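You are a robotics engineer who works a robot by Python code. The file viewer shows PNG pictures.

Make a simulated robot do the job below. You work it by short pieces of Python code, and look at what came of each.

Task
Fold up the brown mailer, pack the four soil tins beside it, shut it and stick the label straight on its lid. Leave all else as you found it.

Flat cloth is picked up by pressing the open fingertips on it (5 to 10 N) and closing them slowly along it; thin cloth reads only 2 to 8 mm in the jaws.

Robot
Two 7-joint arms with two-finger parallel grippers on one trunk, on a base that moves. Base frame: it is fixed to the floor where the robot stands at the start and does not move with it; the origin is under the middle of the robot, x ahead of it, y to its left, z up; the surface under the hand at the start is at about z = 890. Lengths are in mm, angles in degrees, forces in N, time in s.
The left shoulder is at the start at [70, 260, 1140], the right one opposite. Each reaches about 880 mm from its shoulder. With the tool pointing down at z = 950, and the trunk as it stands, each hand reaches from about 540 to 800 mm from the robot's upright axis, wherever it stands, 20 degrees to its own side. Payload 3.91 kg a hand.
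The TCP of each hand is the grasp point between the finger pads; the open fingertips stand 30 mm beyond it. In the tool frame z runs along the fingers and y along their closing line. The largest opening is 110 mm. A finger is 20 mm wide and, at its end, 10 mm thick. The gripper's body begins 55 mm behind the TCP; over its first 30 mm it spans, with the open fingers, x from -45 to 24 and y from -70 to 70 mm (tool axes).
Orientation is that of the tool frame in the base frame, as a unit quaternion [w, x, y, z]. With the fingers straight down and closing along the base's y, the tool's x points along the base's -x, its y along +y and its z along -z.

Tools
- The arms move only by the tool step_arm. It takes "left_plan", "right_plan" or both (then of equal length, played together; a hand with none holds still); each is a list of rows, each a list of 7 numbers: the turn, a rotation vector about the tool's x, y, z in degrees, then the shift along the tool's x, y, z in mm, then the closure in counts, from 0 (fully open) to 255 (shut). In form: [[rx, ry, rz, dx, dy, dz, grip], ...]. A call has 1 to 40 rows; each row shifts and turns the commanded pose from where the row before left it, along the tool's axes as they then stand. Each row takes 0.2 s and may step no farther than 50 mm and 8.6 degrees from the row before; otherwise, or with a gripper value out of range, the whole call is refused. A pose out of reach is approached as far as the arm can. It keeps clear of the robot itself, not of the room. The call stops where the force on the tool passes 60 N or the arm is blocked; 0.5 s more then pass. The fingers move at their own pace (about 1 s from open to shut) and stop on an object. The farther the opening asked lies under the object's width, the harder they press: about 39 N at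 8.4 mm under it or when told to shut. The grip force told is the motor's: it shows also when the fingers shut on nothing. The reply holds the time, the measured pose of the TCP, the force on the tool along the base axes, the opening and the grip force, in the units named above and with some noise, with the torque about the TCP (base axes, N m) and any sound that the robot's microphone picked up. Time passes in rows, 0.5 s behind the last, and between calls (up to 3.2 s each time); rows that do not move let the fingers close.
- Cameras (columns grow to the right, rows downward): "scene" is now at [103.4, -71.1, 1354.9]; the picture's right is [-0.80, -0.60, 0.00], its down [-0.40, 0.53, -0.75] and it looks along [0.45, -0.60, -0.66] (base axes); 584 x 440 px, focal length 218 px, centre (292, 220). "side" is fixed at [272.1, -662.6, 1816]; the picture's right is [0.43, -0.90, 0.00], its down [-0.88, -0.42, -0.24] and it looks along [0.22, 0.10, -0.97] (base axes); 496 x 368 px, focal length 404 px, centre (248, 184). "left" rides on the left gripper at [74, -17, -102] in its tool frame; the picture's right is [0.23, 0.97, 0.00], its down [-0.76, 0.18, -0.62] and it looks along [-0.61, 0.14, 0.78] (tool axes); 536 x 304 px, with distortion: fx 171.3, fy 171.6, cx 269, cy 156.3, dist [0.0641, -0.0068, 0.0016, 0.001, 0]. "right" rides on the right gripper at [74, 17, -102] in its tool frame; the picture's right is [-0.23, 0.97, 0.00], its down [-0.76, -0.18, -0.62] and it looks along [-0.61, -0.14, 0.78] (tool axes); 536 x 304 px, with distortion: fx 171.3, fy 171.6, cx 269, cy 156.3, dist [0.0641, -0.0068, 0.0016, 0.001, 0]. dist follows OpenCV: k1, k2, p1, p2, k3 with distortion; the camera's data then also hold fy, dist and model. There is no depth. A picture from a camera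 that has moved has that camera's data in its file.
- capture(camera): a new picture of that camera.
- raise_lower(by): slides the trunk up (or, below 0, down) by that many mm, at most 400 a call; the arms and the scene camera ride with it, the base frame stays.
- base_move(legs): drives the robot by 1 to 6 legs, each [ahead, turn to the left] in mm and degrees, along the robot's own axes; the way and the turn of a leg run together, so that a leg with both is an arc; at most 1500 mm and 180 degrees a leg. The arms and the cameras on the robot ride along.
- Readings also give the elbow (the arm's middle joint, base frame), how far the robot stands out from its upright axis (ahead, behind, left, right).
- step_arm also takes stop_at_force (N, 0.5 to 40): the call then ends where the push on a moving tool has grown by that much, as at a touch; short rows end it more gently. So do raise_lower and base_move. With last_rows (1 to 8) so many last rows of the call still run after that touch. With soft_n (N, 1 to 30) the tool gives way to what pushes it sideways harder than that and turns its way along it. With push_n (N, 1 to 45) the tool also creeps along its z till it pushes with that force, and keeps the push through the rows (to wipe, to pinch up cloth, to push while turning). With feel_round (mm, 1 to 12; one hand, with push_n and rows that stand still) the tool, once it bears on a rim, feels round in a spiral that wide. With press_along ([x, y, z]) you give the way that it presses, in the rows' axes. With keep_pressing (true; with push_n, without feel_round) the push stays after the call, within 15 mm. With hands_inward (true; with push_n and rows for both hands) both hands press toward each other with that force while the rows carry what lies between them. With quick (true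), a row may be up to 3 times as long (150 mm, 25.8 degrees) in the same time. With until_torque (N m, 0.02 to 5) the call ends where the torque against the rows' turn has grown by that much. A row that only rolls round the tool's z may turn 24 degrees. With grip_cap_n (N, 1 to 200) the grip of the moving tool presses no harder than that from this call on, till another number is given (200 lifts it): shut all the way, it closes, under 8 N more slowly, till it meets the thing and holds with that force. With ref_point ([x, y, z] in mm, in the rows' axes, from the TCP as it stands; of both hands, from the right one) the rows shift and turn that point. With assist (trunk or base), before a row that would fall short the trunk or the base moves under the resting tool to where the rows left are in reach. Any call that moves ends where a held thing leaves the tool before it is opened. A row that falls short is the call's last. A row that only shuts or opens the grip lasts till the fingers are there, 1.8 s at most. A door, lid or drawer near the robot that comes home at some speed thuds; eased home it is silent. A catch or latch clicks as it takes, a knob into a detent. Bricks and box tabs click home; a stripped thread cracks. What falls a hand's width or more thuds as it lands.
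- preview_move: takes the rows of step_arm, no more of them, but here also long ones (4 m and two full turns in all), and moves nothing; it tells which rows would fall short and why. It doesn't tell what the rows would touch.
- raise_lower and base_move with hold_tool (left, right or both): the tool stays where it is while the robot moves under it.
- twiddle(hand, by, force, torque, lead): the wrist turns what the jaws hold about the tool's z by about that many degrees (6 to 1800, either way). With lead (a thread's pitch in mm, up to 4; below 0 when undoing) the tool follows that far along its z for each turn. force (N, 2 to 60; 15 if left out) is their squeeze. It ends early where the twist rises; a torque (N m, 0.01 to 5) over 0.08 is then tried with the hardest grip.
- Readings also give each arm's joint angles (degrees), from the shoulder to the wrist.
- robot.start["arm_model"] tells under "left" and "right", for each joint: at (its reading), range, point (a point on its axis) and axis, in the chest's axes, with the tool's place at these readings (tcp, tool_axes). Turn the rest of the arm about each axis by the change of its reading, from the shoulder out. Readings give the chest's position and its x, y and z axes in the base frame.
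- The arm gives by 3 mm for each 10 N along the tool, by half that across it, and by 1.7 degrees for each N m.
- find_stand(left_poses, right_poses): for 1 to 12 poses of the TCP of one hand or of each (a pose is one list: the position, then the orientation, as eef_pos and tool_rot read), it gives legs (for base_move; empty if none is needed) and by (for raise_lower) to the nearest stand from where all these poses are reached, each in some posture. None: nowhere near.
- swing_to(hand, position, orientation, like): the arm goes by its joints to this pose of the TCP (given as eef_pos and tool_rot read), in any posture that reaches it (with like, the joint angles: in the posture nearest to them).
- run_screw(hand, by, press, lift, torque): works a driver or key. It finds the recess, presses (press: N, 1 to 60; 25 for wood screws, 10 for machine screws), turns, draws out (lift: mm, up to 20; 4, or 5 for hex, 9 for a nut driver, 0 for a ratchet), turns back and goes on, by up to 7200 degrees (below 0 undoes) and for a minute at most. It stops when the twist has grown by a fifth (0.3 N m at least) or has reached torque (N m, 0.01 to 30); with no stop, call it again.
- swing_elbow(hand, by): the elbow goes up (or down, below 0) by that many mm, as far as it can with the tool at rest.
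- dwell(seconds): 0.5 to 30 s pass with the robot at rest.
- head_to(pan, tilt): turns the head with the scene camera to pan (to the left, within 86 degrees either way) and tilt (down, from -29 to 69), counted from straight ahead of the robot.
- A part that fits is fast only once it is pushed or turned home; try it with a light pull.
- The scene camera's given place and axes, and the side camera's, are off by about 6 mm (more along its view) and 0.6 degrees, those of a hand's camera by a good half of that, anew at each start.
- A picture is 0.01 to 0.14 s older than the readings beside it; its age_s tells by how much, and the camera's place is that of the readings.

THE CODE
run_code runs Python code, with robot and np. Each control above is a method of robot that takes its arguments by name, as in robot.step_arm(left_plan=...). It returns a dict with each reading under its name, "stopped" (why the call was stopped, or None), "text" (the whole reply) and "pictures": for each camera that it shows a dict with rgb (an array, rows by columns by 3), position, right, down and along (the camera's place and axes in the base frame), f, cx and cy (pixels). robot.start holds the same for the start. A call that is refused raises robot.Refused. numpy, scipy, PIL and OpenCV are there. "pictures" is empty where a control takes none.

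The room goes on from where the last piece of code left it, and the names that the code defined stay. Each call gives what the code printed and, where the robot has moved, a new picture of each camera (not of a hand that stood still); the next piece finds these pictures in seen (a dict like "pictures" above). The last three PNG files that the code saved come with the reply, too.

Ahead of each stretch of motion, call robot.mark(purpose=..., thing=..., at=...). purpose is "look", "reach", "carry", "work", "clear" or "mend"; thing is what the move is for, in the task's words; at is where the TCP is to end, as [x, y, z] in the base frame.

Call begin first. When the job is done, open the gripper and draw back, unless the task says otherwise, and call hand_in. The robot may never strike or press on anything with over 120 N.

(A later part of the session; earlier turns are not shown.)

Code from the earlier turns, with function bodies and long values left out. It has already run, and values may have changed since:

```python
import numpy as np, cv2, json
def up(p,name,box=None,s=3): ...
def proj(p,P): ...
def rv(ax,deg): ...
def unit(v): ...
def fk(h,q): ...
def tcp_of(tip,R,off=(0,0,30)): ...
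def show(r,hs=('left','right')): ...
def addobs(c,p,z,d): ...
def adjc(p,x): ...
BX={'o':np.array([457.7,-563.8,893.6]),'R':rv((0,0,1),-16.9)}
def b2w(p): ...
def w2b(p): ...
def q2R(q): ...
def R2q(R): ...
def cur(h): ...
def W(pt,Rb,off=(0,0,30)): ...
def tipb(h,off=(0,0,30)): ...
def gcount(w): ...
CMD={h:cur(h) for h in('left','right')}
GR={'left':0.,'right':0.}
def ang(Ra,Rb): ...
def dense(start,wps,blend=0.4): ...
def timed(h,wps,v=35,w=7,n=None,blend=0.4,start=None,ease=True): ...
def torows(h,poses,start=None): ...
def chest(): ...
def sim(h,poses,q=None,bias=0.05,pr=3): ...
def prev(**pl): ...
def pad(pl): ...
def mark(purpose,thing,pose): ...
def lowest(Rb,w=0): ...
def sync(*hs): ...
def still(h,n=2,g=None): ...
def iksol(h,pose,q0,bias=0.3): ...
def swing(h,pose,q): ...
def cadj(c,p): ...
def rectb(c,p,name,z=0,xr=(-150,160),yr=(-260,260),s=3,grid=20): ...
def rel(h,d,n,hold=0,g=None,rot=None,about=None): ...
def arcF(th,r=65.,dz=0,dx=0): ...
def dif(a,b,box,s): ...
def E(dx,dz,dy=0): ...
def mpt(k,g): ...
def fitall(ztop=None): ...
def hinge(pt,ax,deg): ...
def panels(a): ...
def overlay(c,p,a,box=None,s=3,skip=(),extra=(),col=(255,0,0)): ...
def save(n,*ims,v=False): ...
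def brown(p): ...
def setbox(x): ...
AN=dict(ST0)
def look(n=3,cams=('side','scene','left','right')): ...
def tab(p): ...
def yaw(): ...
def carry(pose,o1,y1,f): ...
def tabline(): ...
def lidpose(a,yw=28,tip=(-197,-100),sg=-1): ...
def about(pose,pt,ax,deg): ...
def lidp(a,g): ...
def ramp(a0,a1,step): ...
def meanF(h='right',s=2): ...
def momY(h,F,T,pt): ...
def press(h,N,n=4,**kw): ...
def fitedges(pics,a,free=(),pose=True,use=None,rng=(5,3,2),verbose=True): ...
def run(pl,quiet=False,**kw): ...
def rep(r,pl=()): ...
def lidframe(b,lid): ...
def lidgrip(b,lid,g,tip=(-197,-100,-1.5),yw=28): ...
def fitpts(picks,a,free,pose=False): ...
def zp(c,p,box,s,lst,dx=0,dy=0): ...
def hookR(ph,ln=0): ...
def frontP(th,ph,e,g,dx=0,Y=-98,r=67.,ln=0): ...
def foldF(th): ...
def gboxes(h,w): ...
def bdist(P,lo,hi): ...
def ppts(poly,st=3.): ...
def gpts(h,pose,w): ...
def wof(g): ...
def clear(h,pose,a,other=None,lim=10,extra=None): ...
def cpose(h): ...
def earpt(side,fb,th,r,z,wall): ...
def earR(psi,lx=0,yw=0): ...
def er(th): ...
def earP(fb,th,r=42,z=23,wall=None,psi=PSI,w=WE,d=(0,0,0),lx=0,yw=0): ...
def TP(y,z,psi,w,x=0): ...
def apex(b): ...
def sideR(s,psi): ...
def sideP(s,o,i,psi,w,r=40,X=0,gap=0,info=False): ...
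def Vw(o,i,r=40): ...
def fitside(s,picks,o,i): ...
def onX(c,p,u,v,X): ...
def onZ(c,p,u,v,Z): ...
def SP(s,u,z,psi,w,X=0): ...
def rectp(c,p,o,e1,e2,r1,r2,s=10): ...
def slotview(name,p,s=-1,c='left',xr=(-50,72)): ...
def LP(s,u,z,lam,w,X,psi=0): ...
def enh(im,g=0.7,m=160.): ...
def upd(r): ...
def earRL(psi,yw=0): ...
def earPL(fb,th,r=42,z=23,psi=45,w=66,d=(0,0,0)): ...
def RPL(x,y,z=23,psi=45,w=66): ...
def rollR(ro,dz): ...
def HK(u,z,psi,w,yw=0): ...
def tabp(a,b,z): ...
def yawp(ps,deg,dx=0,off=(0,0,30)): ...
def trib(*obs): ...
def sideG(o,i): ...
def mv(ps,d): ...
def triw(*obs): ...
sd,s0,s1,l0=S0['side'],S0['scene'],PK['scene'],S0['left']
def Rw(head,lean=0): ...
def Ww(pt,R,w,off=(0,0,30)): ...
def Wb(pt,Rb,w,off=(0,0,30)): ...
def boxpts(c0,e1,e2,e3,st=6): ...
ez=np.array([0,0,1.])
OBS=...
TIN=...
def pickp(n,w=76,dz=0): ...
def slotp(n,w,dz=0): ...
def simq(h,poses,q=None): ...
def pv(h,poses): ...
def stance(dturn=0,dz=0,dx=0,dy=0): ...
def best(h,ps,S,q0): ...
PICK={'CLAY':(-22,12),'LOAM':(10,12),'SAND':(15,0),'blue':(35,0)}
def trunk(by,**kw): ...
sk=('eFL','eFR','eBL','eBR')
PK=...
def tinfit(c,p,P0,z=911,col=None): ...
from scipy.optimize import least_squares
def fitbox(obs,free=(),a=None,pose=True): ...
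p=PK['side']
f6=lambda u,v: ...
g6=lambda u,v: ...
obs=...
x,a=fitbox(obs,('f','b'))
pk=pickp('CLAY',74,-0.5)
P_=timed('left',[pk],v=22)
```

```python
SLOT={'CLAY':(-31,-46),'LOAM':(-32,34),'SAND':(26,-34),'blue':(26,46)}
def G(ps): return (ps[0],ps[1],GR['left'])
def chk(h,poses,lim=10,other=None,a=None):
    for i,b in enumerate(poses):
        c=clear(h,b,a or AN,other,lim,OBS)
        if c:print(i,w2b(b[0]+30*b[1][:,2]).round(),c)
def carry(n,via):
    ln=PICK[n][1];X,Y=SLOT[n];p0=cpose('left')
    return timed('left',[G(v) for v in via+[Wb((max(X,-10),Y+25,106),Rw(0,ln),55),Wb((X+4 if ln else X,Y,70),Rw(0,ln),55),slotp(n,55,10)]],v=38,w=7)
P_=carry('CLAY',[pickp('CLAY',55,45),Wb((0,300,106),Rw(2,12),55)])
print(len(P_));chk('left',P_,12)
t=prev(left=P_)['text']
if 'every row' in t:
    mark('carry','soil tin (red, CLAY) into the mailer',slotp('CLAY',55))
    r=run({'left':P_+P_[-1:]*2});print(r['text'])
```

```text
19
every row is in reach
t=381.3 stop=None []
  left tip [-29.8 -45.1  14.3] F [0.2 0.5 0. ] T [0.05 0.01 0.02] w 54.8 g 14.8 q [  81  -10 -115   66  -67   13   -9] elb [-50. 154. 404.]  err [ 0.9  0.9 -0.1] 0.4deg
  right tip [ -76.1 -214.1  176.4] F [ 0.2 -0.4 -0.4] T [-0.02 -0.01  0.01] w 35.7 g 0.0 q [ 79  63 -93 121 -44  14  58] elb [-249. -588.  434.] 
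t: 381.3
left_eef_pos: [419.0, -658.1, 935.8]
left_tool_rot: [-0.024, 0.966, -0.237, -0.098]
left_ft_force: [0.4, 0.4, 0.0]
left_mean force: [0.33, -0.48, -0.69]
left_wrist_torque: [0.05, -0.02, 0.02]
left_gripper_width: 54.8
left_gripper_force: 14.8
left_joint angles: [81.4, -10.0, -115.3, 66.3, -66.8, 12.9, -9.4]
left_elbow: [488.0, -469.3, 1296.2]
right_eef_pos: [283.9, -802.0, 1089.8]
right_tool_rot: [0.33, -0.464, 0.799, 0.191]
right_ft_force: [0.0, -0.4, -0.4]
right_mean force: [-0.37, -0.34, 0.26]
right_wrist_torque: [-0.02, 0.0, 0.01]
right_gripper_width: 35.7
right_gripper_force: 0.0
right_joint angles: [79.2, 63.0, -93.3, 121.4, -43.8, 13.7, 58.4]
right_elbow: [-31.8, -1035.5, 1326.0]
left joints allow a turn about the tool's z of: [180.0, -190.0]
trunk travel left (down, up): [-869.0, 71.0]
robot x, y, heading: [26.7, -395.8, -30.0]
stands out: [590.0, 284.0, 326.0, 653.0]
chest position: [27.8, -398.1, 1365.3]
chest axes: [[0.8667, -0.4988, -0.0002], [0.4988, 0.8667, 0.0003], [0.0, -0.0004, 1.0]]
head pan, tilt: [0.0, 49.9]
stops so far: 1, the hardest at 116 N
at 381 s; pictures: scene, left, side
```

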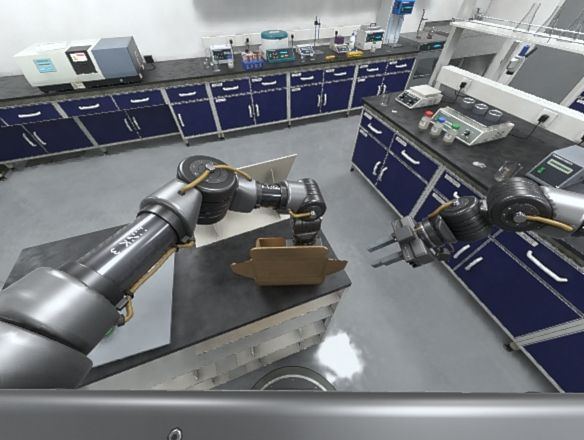

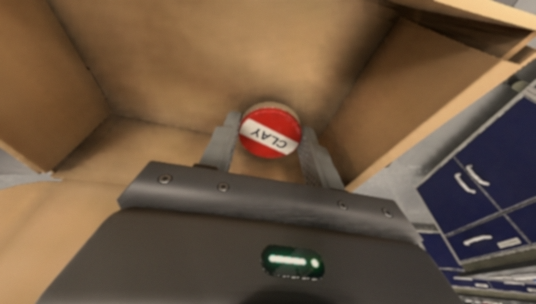

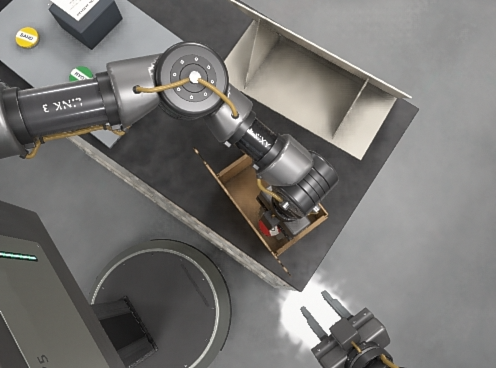

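```python
r=run({'left':rel('left',(0,0,-12),4)},stop_at_force=3)
```

```text
t=382.9 stop=stopped in row 4 (left hand): the force on the tool changed by as much as was asked; the commanded pose now lies on the row's line, as far along as the tool got []
  left tip [-29.  -44.9   2.5] F [-0.3  1.   0.3] T [-0.01  0.02 -0.01] w 54.8 g 15.1 q [  80  -10 -116   65  -66   13  -10] elb [-55. 150. 398.]  err [1.9 1.  0.1] 0.3deg
  right tip [ -76.2 -213.9  176.4] F [ 0.9 -0.5  0.6] T [-0.02 -0.    0.02] w 35.7 g 0.1 q [ 79  63 -93 121 -44  14  58] elb [-249. -588.  434.]
at 383 s; pictures: scene, left, side
```

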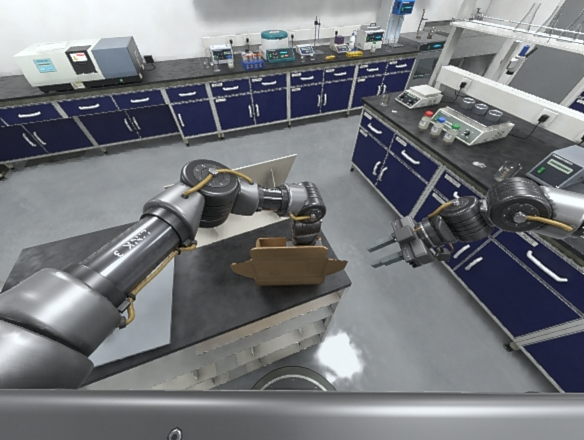

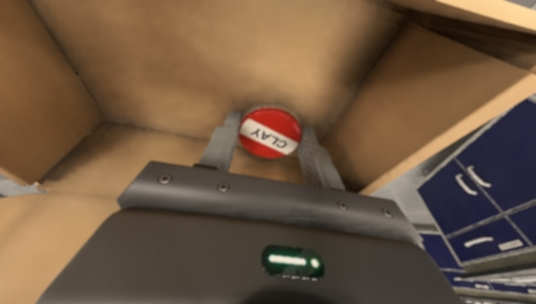

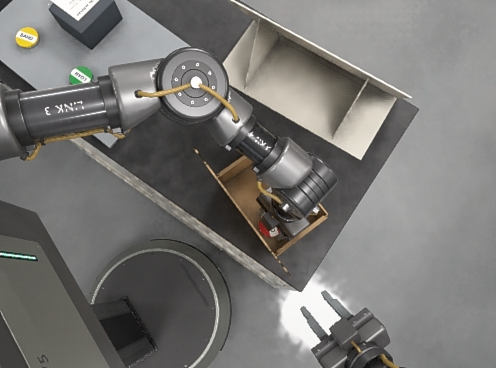

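```python
def leave(n,wo=66):
    ln=PICK[n][1];X,Y=SLOT[n];p,R=CMD['left'];o=(p,R,gcount(wo))
    return [o,(p+[0,0,2.],R,o[2])],[Wb((X+8 if ln else X,Y,66),Rw(0,ln),wo),Wb((max(X,-8),Y+25,102),Rw(0,ln),wo)]
A_,w_=leave('CLAY');pk=pickp('LOAM',76,-0.5)
P_=timed('left',w_+[Wb((-10,290,102),Rw(12,12),76),pickp('LOAM',76,55),pk],v=38,w=7,start=A_[-1])
print(len(P_));chk('left',A_+P_,12)
t=prev(left=A_+P_)['text']
if 'every row' in t:
    mark('clear','soil tin (red, CLAY)',P_[4]);run({'left':A_},quiet=True)
    mark('reach','soil tin (green, LOAM)',pk)
    r=run({'left':P_+[(pk[0],pk[1],gcount(44))]})
```

```text
22
0 [-29. -45.   3.] ['base/f+ 1', 'eBR/k+ 10', 'oR/body 11', 'iR/k+ 7', 'bench 3']
1 [-29. -45.   5.] ['base/f+ 3', 'eBR/k+ 10', 'oR/k+ 12', 'iR/k+ 7', 'bench 5']
2 [-28. -45.  16.] ['eBR/k+ 10', 'oR/k+ 12', 'iR/k+ 7']
3 [-25. -46.  42.] ['iR/k+ 11']
23 [-184.  527.    9.] ['bench 9']
every row is in reach
t=390.3 stop=None []
  left tip [-184.6  527.2   13.7] F [0.  0.6 1.2] T [ 0.    0.01 -0.01] w 54.8 g 18.7 q [  85   80 -123  104  -59    1  -29] elb [-306.  626.  448.]  err [-0.5  0.5  4.3] 0.3deg
  right tip [ -76.2 -213.7  176.4] F [-0.4 -0.4  1.4] T [-0.01 -0.02  0.03] w 35.7 g 0.1 q [ 79  63 -93 122 -44  14  59] elb [-249. -588.  434.]
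at 390 s; pictures: scene, left, side
```

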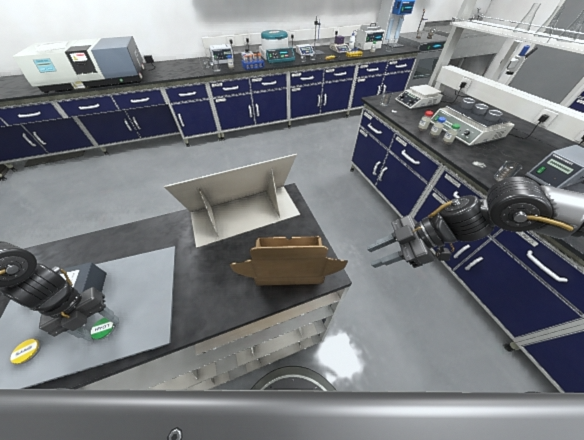

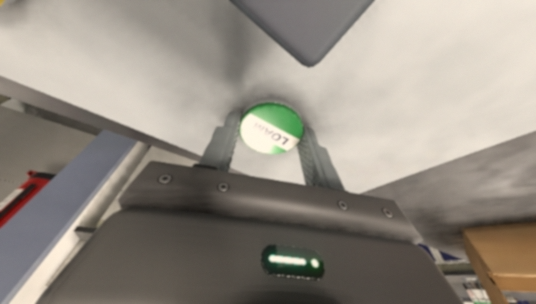

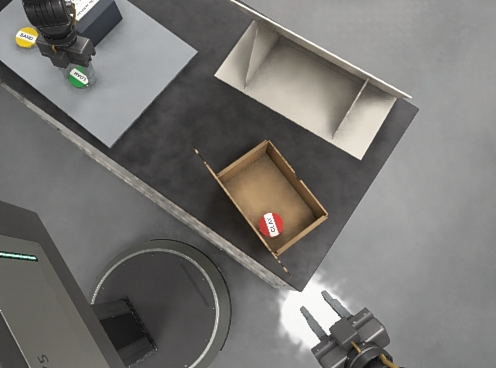

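```python
print(tinfit('side',seen['side'],b2w((-31,-46,13)),904.5),w2b(tinfit('side',seen['side'],b2w((-31,-46,13)),904.5)[0]))
sync('left')
def carry(n,via,dz=10):
    ln=PICK[n][1];X,Y=SLOT[n]
    return timed('left',[G(v) for v in via+[Wb((max(X,-10),Y+25,108),Rw(0,ln),55),Wb((X+4 if ln else X,Y,70),Rw(0,ln),55),slotp(n,55,dz)]],v=38,w=7)
P_=carry('LOAM',[pickp('LOAM',55,55),Wb((-10,290,108),Rw(12,12),55)],12)
print(len(P_));chk('left',P_,12)
t=prev(left=P_)['text']
if 'every row' in t:
    mark('carry','soil tin (green, LOAM) into the mailer',slotp('LOAM',55,2))
    r=run({'left':P_})
    if not r['stopped']:r=run({'left':rel('left',(0,0,-13),4)},stop_at_force=3)
```

```text
(array([ 414.6, -656.2,  904.5]), np.float64(55.0)) [-28.60479988 -45.45789917  12.41716677]
20
every row is in reach
t=395.3 stop=None []
  left tip [-29.9  34.3  15.6] F [-0.9  0.1  0.3] T [-0.01 -0.03  0.  ] w 54.8 g 18.4 q [  83    2 -115   80  -66    8   -9] elb [-38. 235. 410.]  err [ 1.8  0.2 -0.8] 0.5deg
  right tip [ -76.2 -214.   176.4] F [ 0.2 -0.4  0. ] T [-0.01 -0.03 -0.04] w 35.7 g 0.2 q [ 79  63 -93 121 -44  14  58] elb [-249. -588.  434.] 
t=396.8 stop=stopped in row 4 (left hand): the force on the tool changed by as much as was asked; the commanded pose now lies on the row's line, as far along as the tool got []
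  left tip [-30.   33.6   4.8] F [ 0.3 -1.  -0.9] T [-0.01  0.   -0.04] w 54.8 g 18.8 q [  82    2 -116   79  -65    8  -10] elb [-37. 230. 407.]  err [ 1.8 -0.5  1.4] 0.4deg
  right tip [ -76.2 -213.9  176.3] F [-0.4  0.5  0.5] T [ 0.01 -0.   -0.04] w 35.7 g 0.0 q [ 79  63 -93 121 -44  14  58] elb [-249. -593.  433.]
at 397 s; pictures: scene, left, side
```

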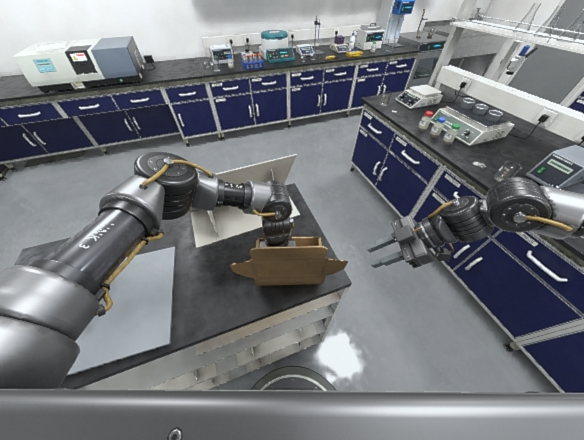

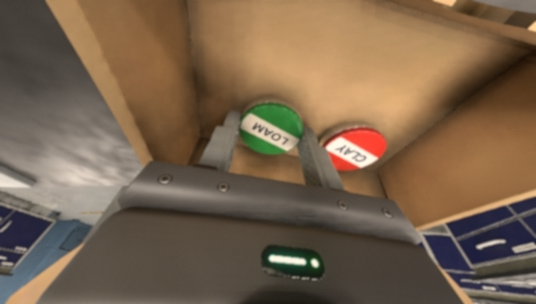

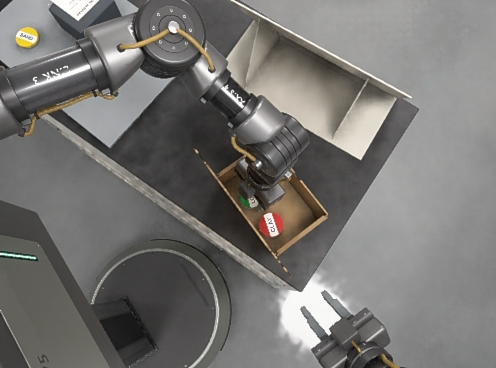

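```python
A_,w_=leave('LOAM',65);pk=pickp('SAND',76,-1.0)
P_=timed('left',w_+[Wb((-15,290,104),Rw(12,8),76),Ww((565,20,1000),Rw(10,0),76),pickp('SAND',76,62),pickp('SAND',76,14)],v=38,w=7,start=A_[-1],ease=False)
P_=timed('left',w_+[Wb((-15,290,104),Rw(12,8),76),Ww((560,20,998),Rw(10,0),76),pickp('SAND',76,62),pk],v=38,w=7,start=A_[-1])+[pk]
print(len(P_));chk('left',P_,14)
t=prev(left=A_+P_)['text']
if 'every row' in t:
    mark('clear','soil tin (green, LOAM)',P_[4]);run({'left':A_},quiet=True)
    mark('reach','soil tin (yellow, SAND)',pk)
    r=run({'left':P_+[(pk[0],pk[1],gcount(44))]})
```

```text
26
24 [-236.  703.    9.] ['bench 11']
25 [-236.  703.    9.] ['bench 11']
every row is in reach
t=405.2 stop=None []
  left tip [-236.1  704.4    9.2] F [-0.4  0.9  0.4] T [ 0.02  0.   -0.02] w 54.1 g 15.6 q [  83   95 -124   86  -49    4  -53] elb [-403.  642.  458.]  err [0.3 1.  0.3] 0.3deg
  right tip [ -76.2 -213.7  176.5] F [ 0.4 -0.  -0.3] T [ 0.01 -0.02 -0.01] w 35.7 g 0.1 q [ 79  63 -93 121 -44  14  58] elb [-250. -587.  434.]
at 405 s; pictures: scene, left, side
```

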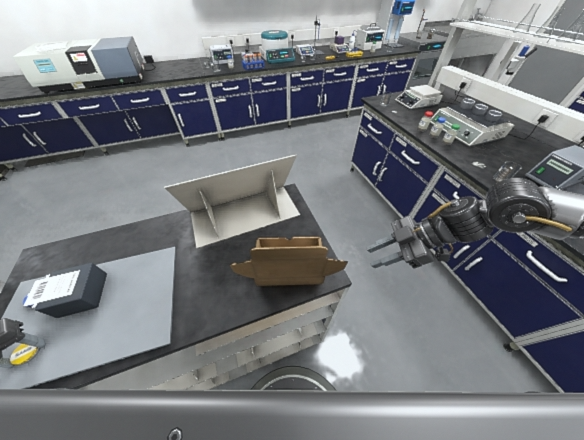

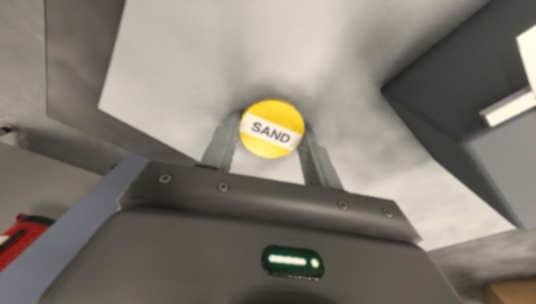

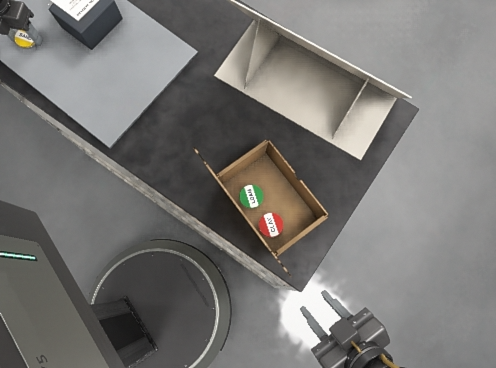

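```python
PSAND=look(4)
for n in('CLAY','LOAM'):
    P,d=tinfit('side',PSAND['side'],b2w(SLOT[n]+(13,)),904.5);print(n,w2b(P).round(1),d)
P,d=tinfit('left',PSAND['left'],TIN['SAND'],909.5);print(P,d,cur('left')[0])
up(PSAND['left'],'a.png',(360,0,536,240),5)
```

```text
CLAY [-28.6 -45.5  12.4] 55.0
LOAM [-25.7  34.1  12.4] 50.5
[579.  104.5 909.5] 56.8 [577.9 104.4 931.3]
at 405 s; pictures: a.png
```

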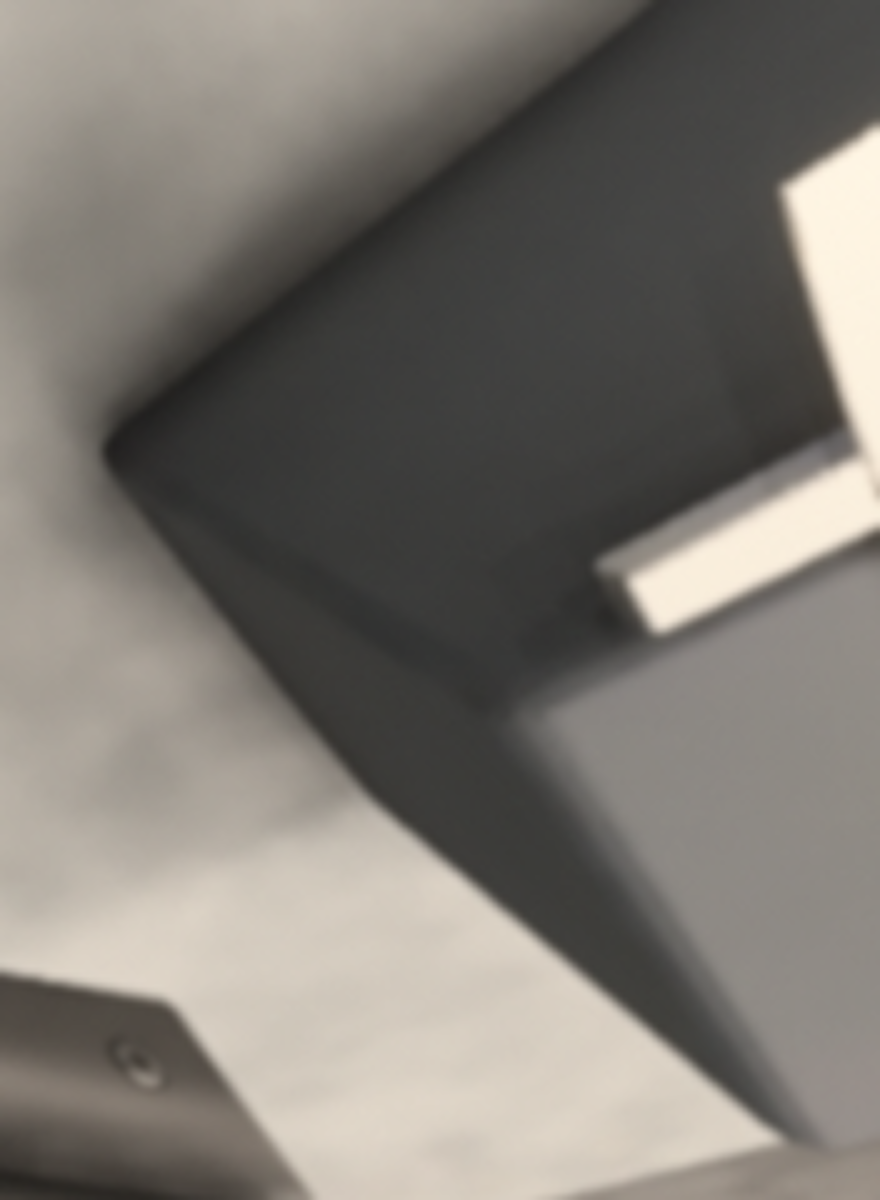

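```python
SLOT['SAND']=(26,-26);SLOT['blue']=(28,48)
P_=carry('SAND',[pickp('SAND',55,62),Ww((560,20,1002),Rw(10,0),55),Wb((0,290,108),Rw(12,0),55)],16)
print(len(P_));chk('left',P_,14)
t=prev(left=P_)['text']
if 'every row' in t:
    mark('carry','soil tin (yellow, SAND) into the mailer',slotp('SAND',55,0))
    r=run({'left':P_});PK=look(3,('left','side'))
    for n in('CLAY','LOAM'):
        P,d=tinfit('left',PK['left'],b2w(SLOT[n]+(13,)),904.5);print(n,w2b(P).round(1),d)
    save('a.png',rectb('left',PK['left'],None,z=12.5,xr=(-80,80),yr=(-110,110),s=5))
```

```text
27
every row is in reach
t=411.0 stop=None []
  left tip [ 27.9 -25.5  20.1] F [0.2 0.3 0.3] T [-0.01  0.02  0.01] w 54.1 g 15.3 q [  82   -7 -115   68  -65    2  -11] elb [-49. 176. 417.]  err [ 2.   0.5 -0.4] 0.3deg
  right tip [ -76.2 -214.2  176.4] F [0.8 0.6 0.2] T [-0.01  0.03  0.03] w 35.7 g 0.0 q [ 78  63 -92 121 -44  13  58] elb [-250. -587.  434.] 
CLAY [-24.7 -42.6  12.4] 57.2
LOAM [-12.8  44.8  12.4] 86.7
at 411 s; pictures: scene, left, side, a.png
```

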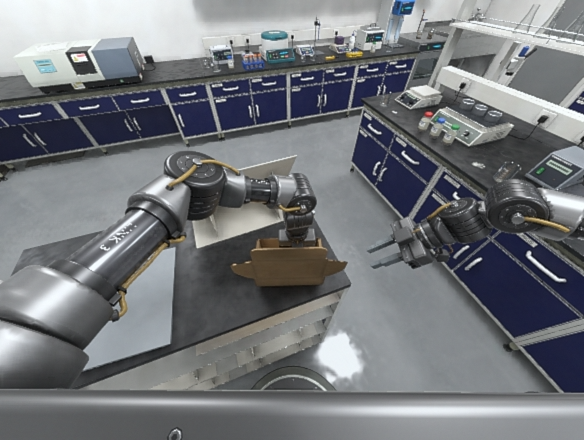

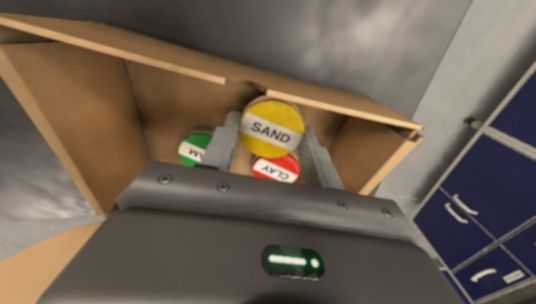

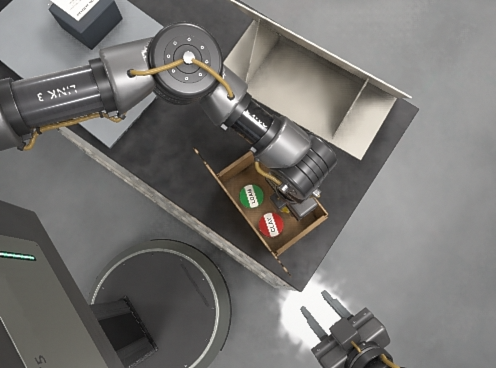

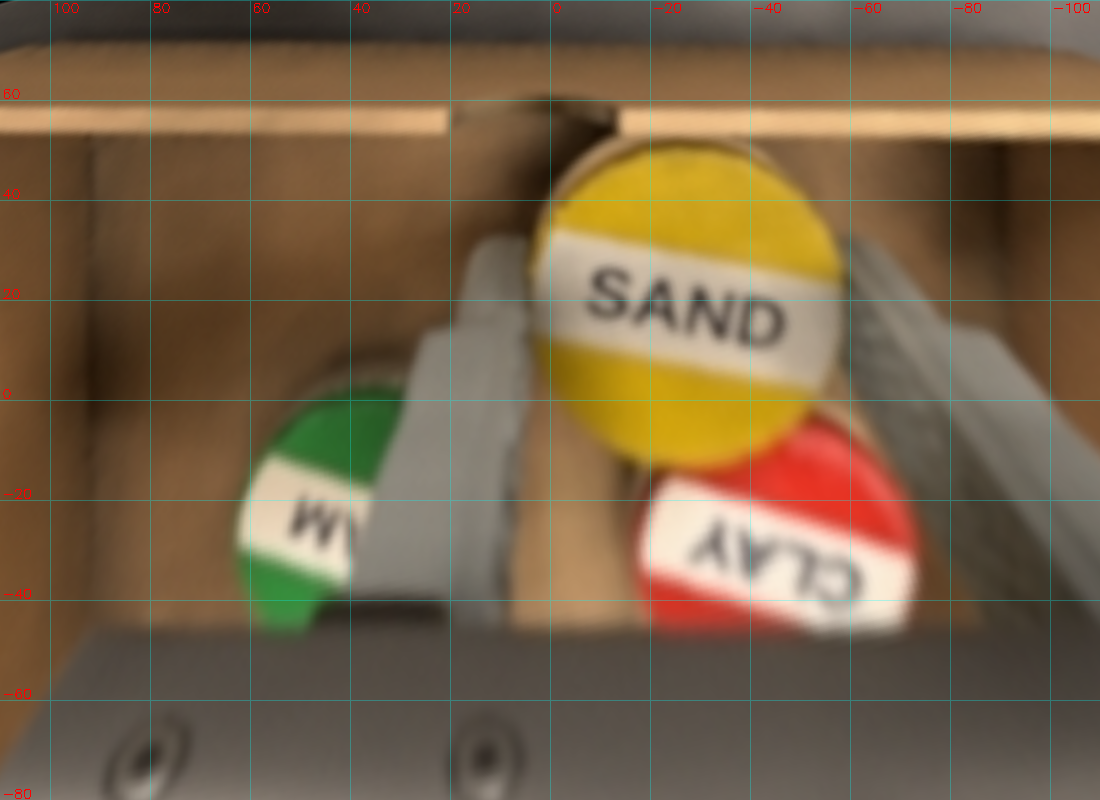

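```python
r=run({'left':rel('left',(0,0,-20),5)},stop_at_force=3)
```

```text
t=412.8 stop=stopped in row 5 (left hand): the force on the tool changed by as much as was asked; the commanded pose now lies on the row's line, as far along as the tool got []
  left tip [ 26.5 -25.8   3.8] F [-0.6  0.   0.5] T [ 0.08 -0.02  0.01] w 54.1 g 15.4 q [  80   -8 -116   66  -64    1  -12] elb [-52. 172. 403.]  err [0.6 0.1 3.3] 0.3deg
  right tip [ -76.2 -213.9  176.4] F [ 0.3 -0.1  1.4] T [-0.01 -0.03  0.01] w 35.7 g 0.1 q [ 77  63 -92 121 -44  13  58] elb [-250. -587.  434.]
at 413 s; pictures: scene, left, side
```

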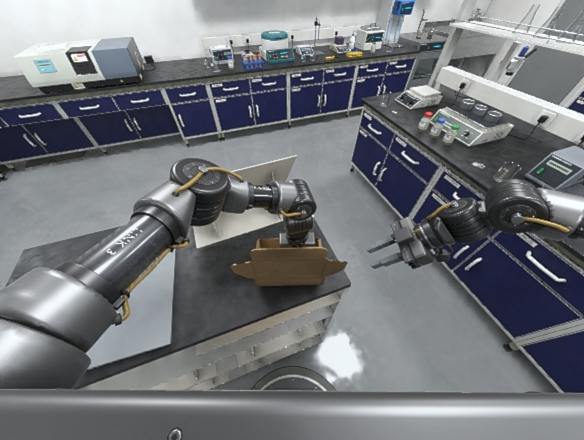

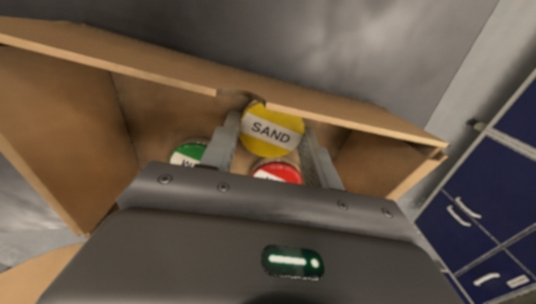

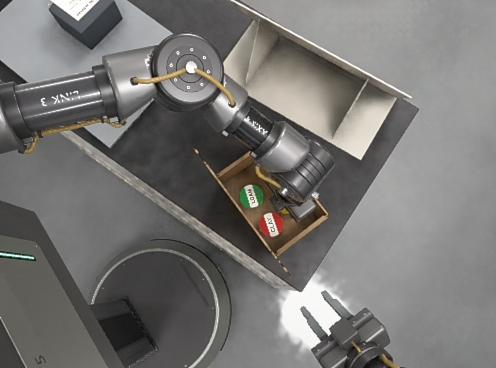

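```python
A_,w_=leave('SAND',65);pk=pickp('blue',74,-1.0)
P_=timed('left',w_+[Wb((10,290,112),Rw(15,0),74),Ww((725,-20,1010),Rw(22,0),74),pickp('blue',74,98)],v=38,w=7,start=A_[-1])
print(len(P_));chk('left',P_,16)
t=prev(left=A_+P_)['text']
if 'every row' in t:
    mark('clear','soil tin (yellow, SAND)',P_[4]);run({'left':A_},quiet=True)
    mark('reach','soil tin (blue)',pk)
    r=run({'left':P_});PB1=look(4)
    up(PB1['left'],'a.png',None,2.2)
```

```text
26
every row is in reach
t=419.5 stop=None []
  left tip [-82.2 788.7 104.9] F [-0.9 -0.2  0.6] T [ 0.    0.04 -0.02] w 74.2 g 0.2 q [  89   66 -127   31  -67   32  -54] elb [-224.  592.  451.]  err [ 1.4  2.  -3. ] 0.1deg
  right tip [ -76.3 -213.6  176.6] F [-0.2  0.2  0.1] T [-0.    0.01 -0.02] w 35.7 g 0.1 q [ 78  63 -92 121 -45  14  58] elb [-251. -593.  427.]
at 419 s; pictures: scene, left, side, a.png
```

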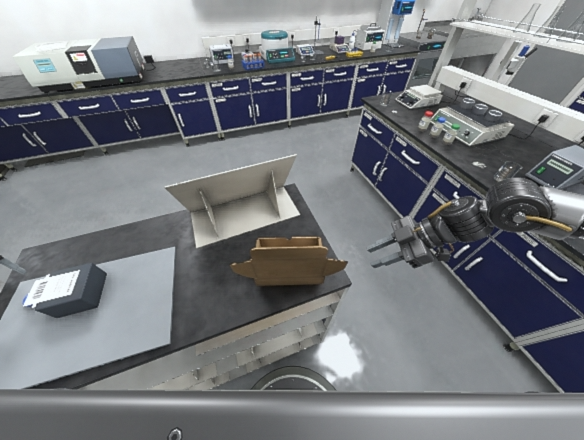

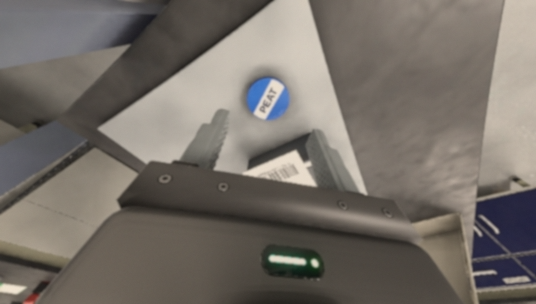

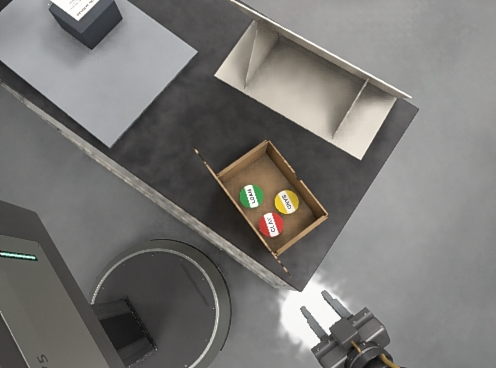

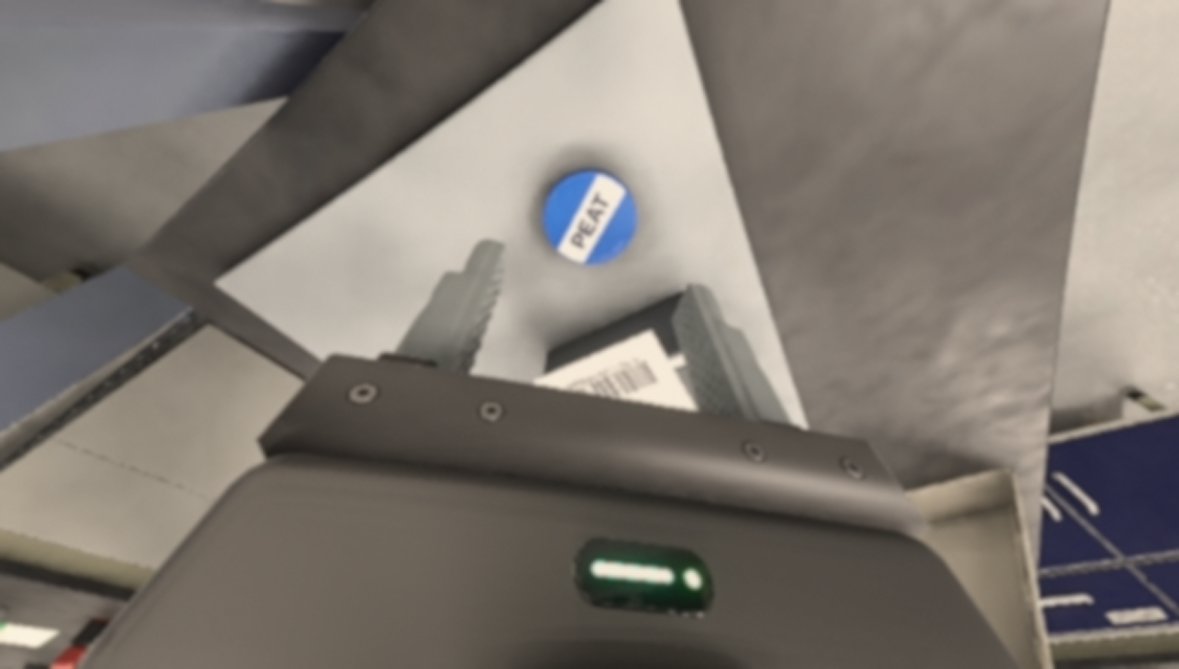

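```python
P,d=tinfit('left',PB1['left'],TIN['blue'],909.5);print('blue',P,d);TIN['blue']=P
for n in('CLAY','LOAM','SAND'):
    P,d=tinfit('side',PB1['side'],b2w(SLOT[n]+(13,)),904.5);print(n,w2b(P).round(1),d)
sc=PB1['scene']
LC={}
for k,v in {'NL':[('scene',sc,22,305.4),('left',PSAND['left'],516,37.6),('scene',s0,19.4,289)],
 'FL':[('scene',sc,33.75,280),('left',PB1['left'],296.4,150)],
 'NR':[('scene',sc,70.4,293.75),('side',sd,78.2,21),('scene',s0,89.2,259.4)],
 'FR':[('scene',sc,79,269.75),('scene',s0,86,240)]}.items():
    P,e=triw(*v);LC[k]=P;print(k,P,e,tab(P).round(1))
up(PB1['left'],'a.png',(220,110,340,200),9)
up(PB1['scene'],'b.png',(10,250,120,330),10)
up(PB1['side'],'c.png',(40,0,140,60),10)
```

```text
blue [747.  106.1 909.5] 55.0
CLAY [-28.4 -45.4  12.4] 55.3
LOAM [-25.6  34.2  12.4] 50.5
SAND [ 23.  -26.2  12.4] 68.2
NL [673.7  75.2 973.1] [1.4, 1.2, 2.0] [226.5 900.9]
FL [748.3  59.9 975.2] [1.0, 1.0] [302.5 897.5]
NR [645.3 -36.3 975.6] [0.8, 0.8, 1.3] [215.8 786.3]
FR [720.3 -53.3 975.1] [1.1, 1.1] [292.6 781.3]
at 419 s; pictures: a.png, b.png, c.png
```

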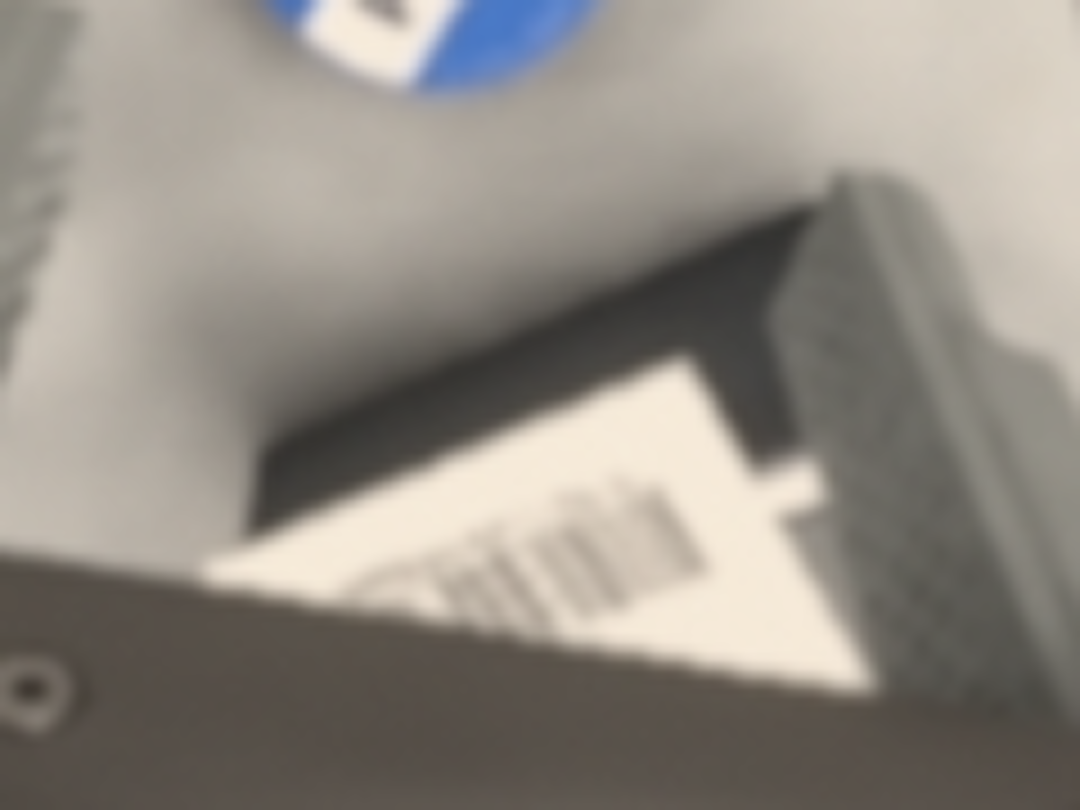

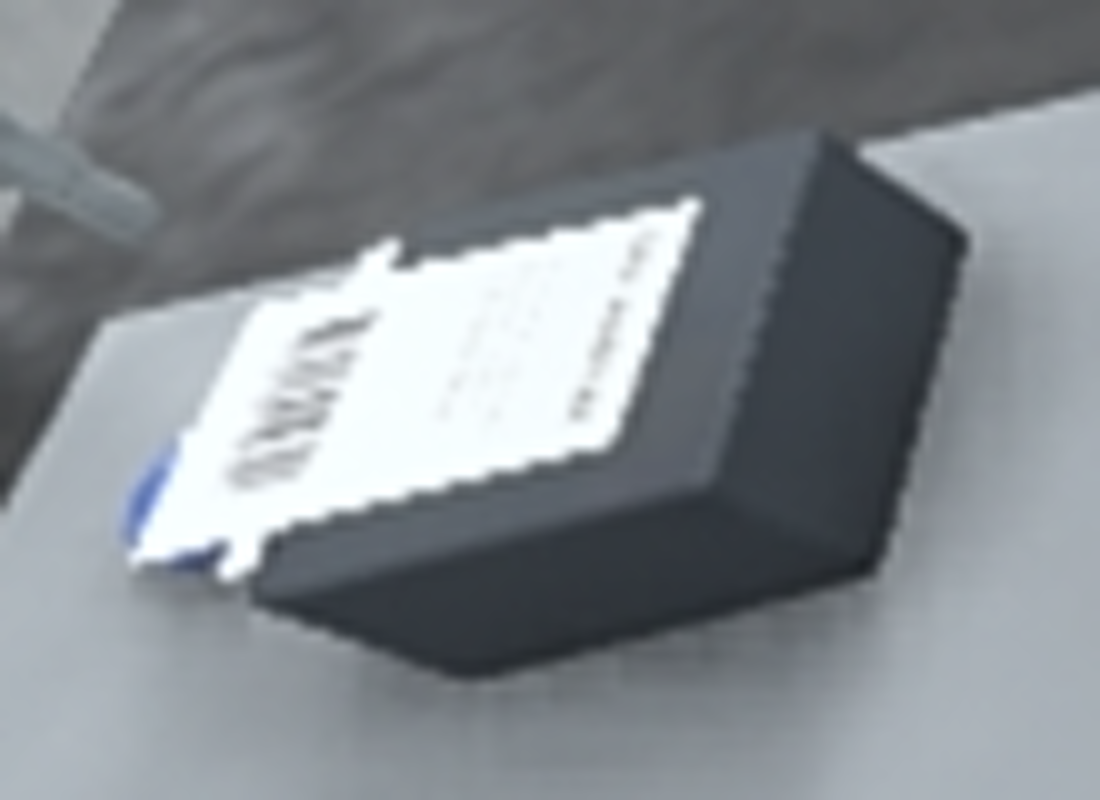

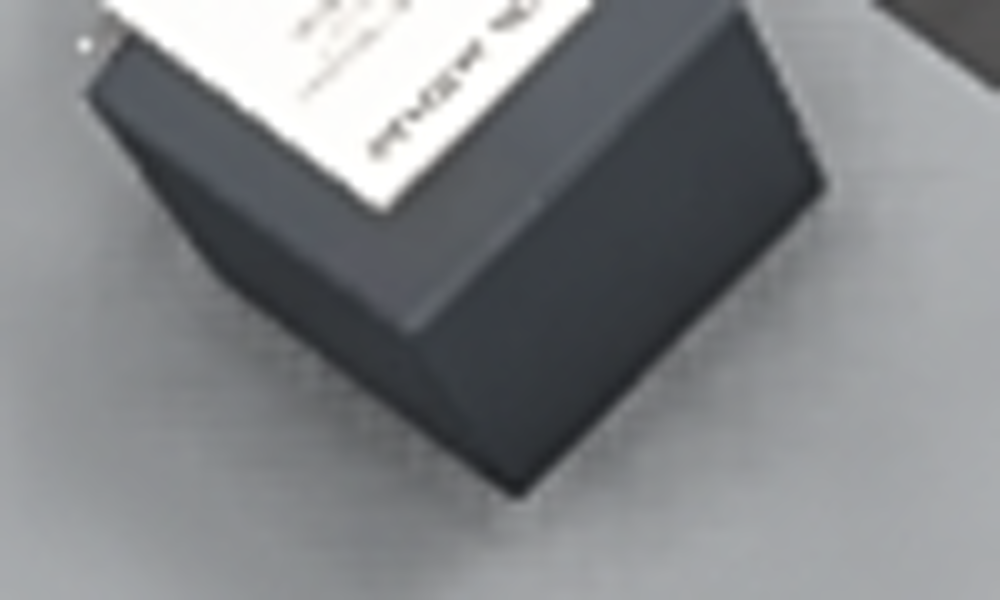

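```python
la=unit(np.r_[(LC['FL']+LC['FR']-LC['NL']-LC['NR'])[:2],0]);lb=unit(np.r_[(LC['FL']+LC['NL']-LC['FR']-LC['NR'])[:2],0])
print(np.degrees(np.arctan2(la[1],la[0])),np.degrees(np.arctan2(lb[1],lb[0])))
OBS['label']=boxpts((645.3,-36.3,974.5),77*la,116.5*lb,1*ez,3)
OBS['block']=boxpts((621,-56.5,898),116*la,108*lb,76*ez)
PICK['blue']=(42,0)
pk=pickp('blue',72,-0.5)
P_=timed('left',[pickp('blue',72,70),pk],v=22,w=5)+[pk]
chk('left',P_,16)
t=prev(left=P_)['text']
if 'every row' in t:
    r=run({'left':P_+[(pk[0],pk[1],gcount(44))]});PB2=look(4,('left','scene'))
```

```text
-12.183656585987393 75.90977183117077
6 [-87. 784.   9.] ['block/body 13', 'label/body 11', 'bench 12']
7 [-87. 784.   9.] ['block/body 13', 'label/body 11', 'bench 12']
every row is in reach
t=422.7 stop=None []
  left tip [-86.3 785.3   8.6] F [-0.  -0.8  5. ] T [-0.01  0.02 -0.05] w 55.0 g 14.7 q [  66   59 -126   20  -49   44  -36] elb [-208.  567.  371.]  err [ 0.6  1.2 -0.8] 0.1deg
  right tip [ -77.5 -213.8  176.9] F [-0.2 -0.8  0. ] T [ 0.03 -0.01 -0.01] w 35.7 g 0.0 q [ 78  63 -92 121 -45  14  58] elb [-251. -593.  427.]
at 423 s; pictures: scene, left, side
```

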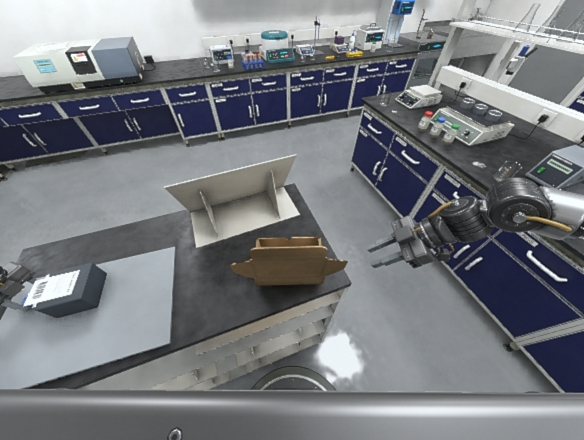

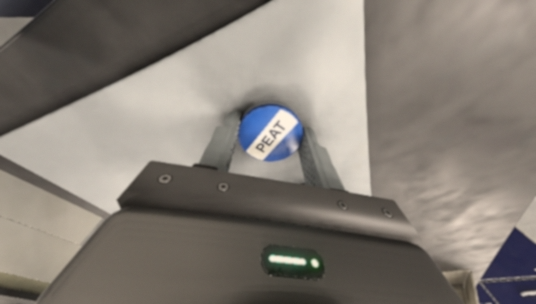

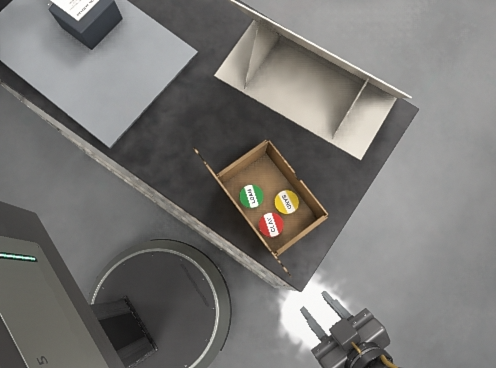

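```python
SLOT['blue']=(30,47)
X,Y=SLOT['blue']
P_=timed('left',[G(v) for v in [pickp('blue',55,60),pickp('blue',55,106),Ww((725,-20,1012),Rw(24,0),55),Wb((15,290,112),Rw(15,0),55),Wb((X-4,Y+22,106),Rw(0,0),55),Wb((X,Y,70),Rw(0,0),55),slotp('blue',55,16)]],v=38,w=7)
print(len(P_));chk('left',P_,16)
# tin against the label
lab=OBS['label'];print(min(np.hypot(np.maximum(np.linalg.norm(lab[:,:2]-(p[0]+30*p[1][:,2])[:2],axis=1)-28,0),np.maximum(np.abs(lab[:,2]-(p[0][2]-27))-7,0)).min() for p in P_))
t=prev(left=P_)['text']
if 'every row' in t:
    mark('carry','soil tin (blue, PEAT) into the mailer',slotp('blue',55,0))
    r=run({'left':P_});PK=look(3,('left','side'))
    save('a.png',rectb('left',PK['left'],None,z=12.5,xr=(-80,80),yr=(-110,110),s=5))
    zt=tipb('left')[2]+9;P,d=tinfit('left',PK['left'],b2w((X,Y,0)),892.08+zt);print(w2b(P),d)
```

```text
26
25 [30. 47. 20.] ['iL/k- 16']
16.227715526206353
every row is in reach
t=428.3 stop=None []
  left tip [31.  45.2 17.9] F [-0.3  0.5 -0.5] T [ 0.02 -0.04 -0.01] w 54.7 g 15.1 q [  85    5 -115   81  -64   -1  -10] elb [-35. 254. 415.]  err [ 0.9 -1.5 -2.6] 0.6deg
  right tip [ -77.1 -213.7  176.5] F [-0.8 -0.1  0.1] T [-0.01  0.    0.01] w 35.7 g 0.1 q [ 79  63 -91 122 -46  14  60] elb [-251. -591.  427.] 
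[24.1100192  49.53514188 26.91716677] 97.2
at 428 s; pictures: scene, left, side, a.png
```

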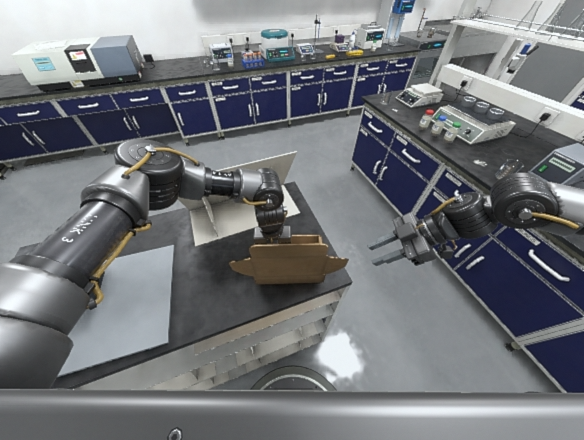

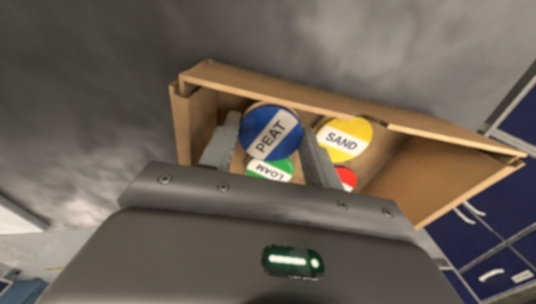

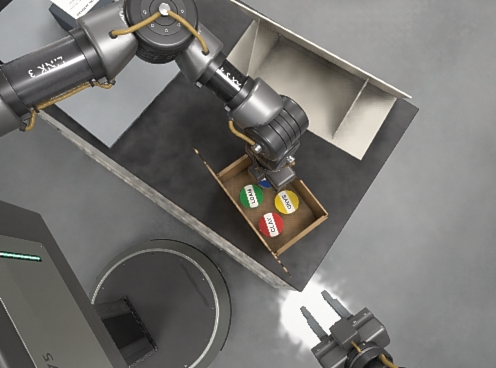

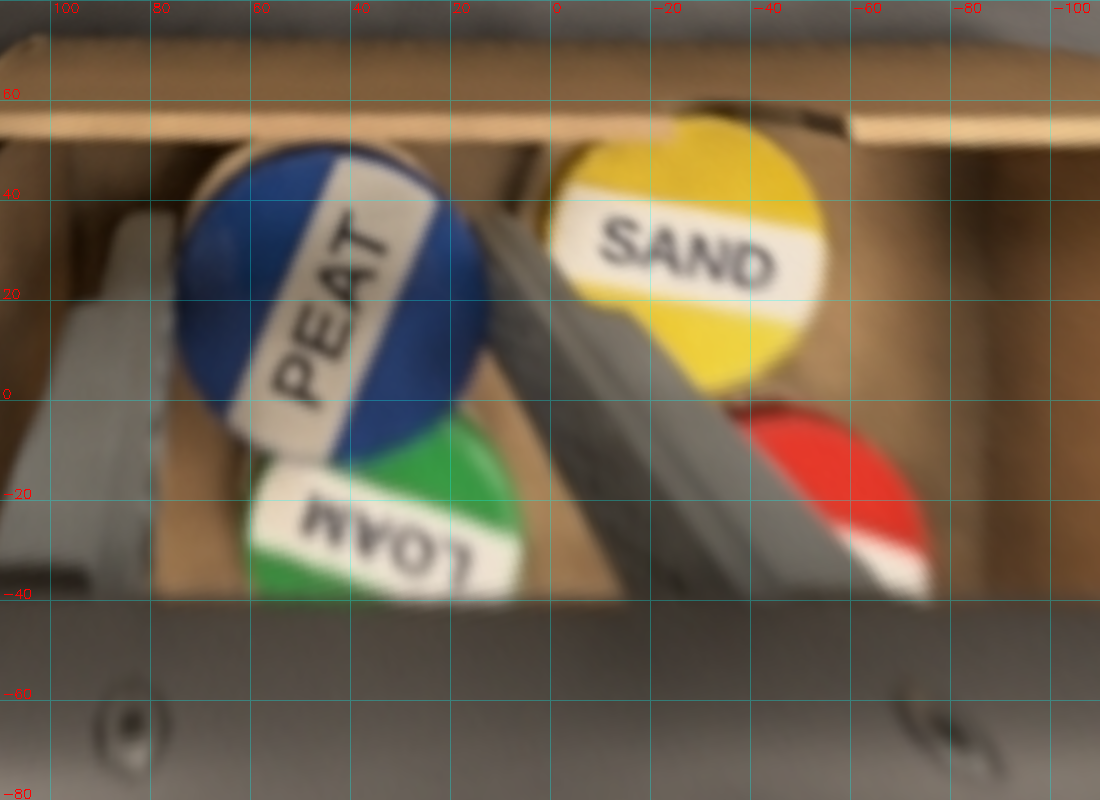

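```python
p0=cpose('left')
r=run({'left':[mv(p0,(2,2.5,-3))]+[mv(p0,(2,2.5,-3-4.5*k)) for k in range(1,5)]},stop_at_force=3)
PK=look(3,('left','side','right'))
```

```text
t=430.0 stop=stopped in row 5 (left hand): the force on the tool changed by as much as was asked; the commanded pose now lies on the row's line, as far along as the tool got []
  left tip [32.4 50.4  1.8] F [ 0.3 -0.4  0. ] T [-0.    0.02  0.  ] w 54.7 g 15.3 q [  83    4 -116   79  -63   -2  -12] elb [-35. 248. 404.]  err [0.3 0.9 2.3] 0.2deg
  right tip [ -77.  -213.6  176.4] F [0.8 0.2 0.4] T [-0.01 -0.   -0.01] w 35.7 g 0.0 q [ 79  63 -91 122 -46  14  60] elb [-251. -591.  427.]
at 430 s; pictures: scene, left, side
```

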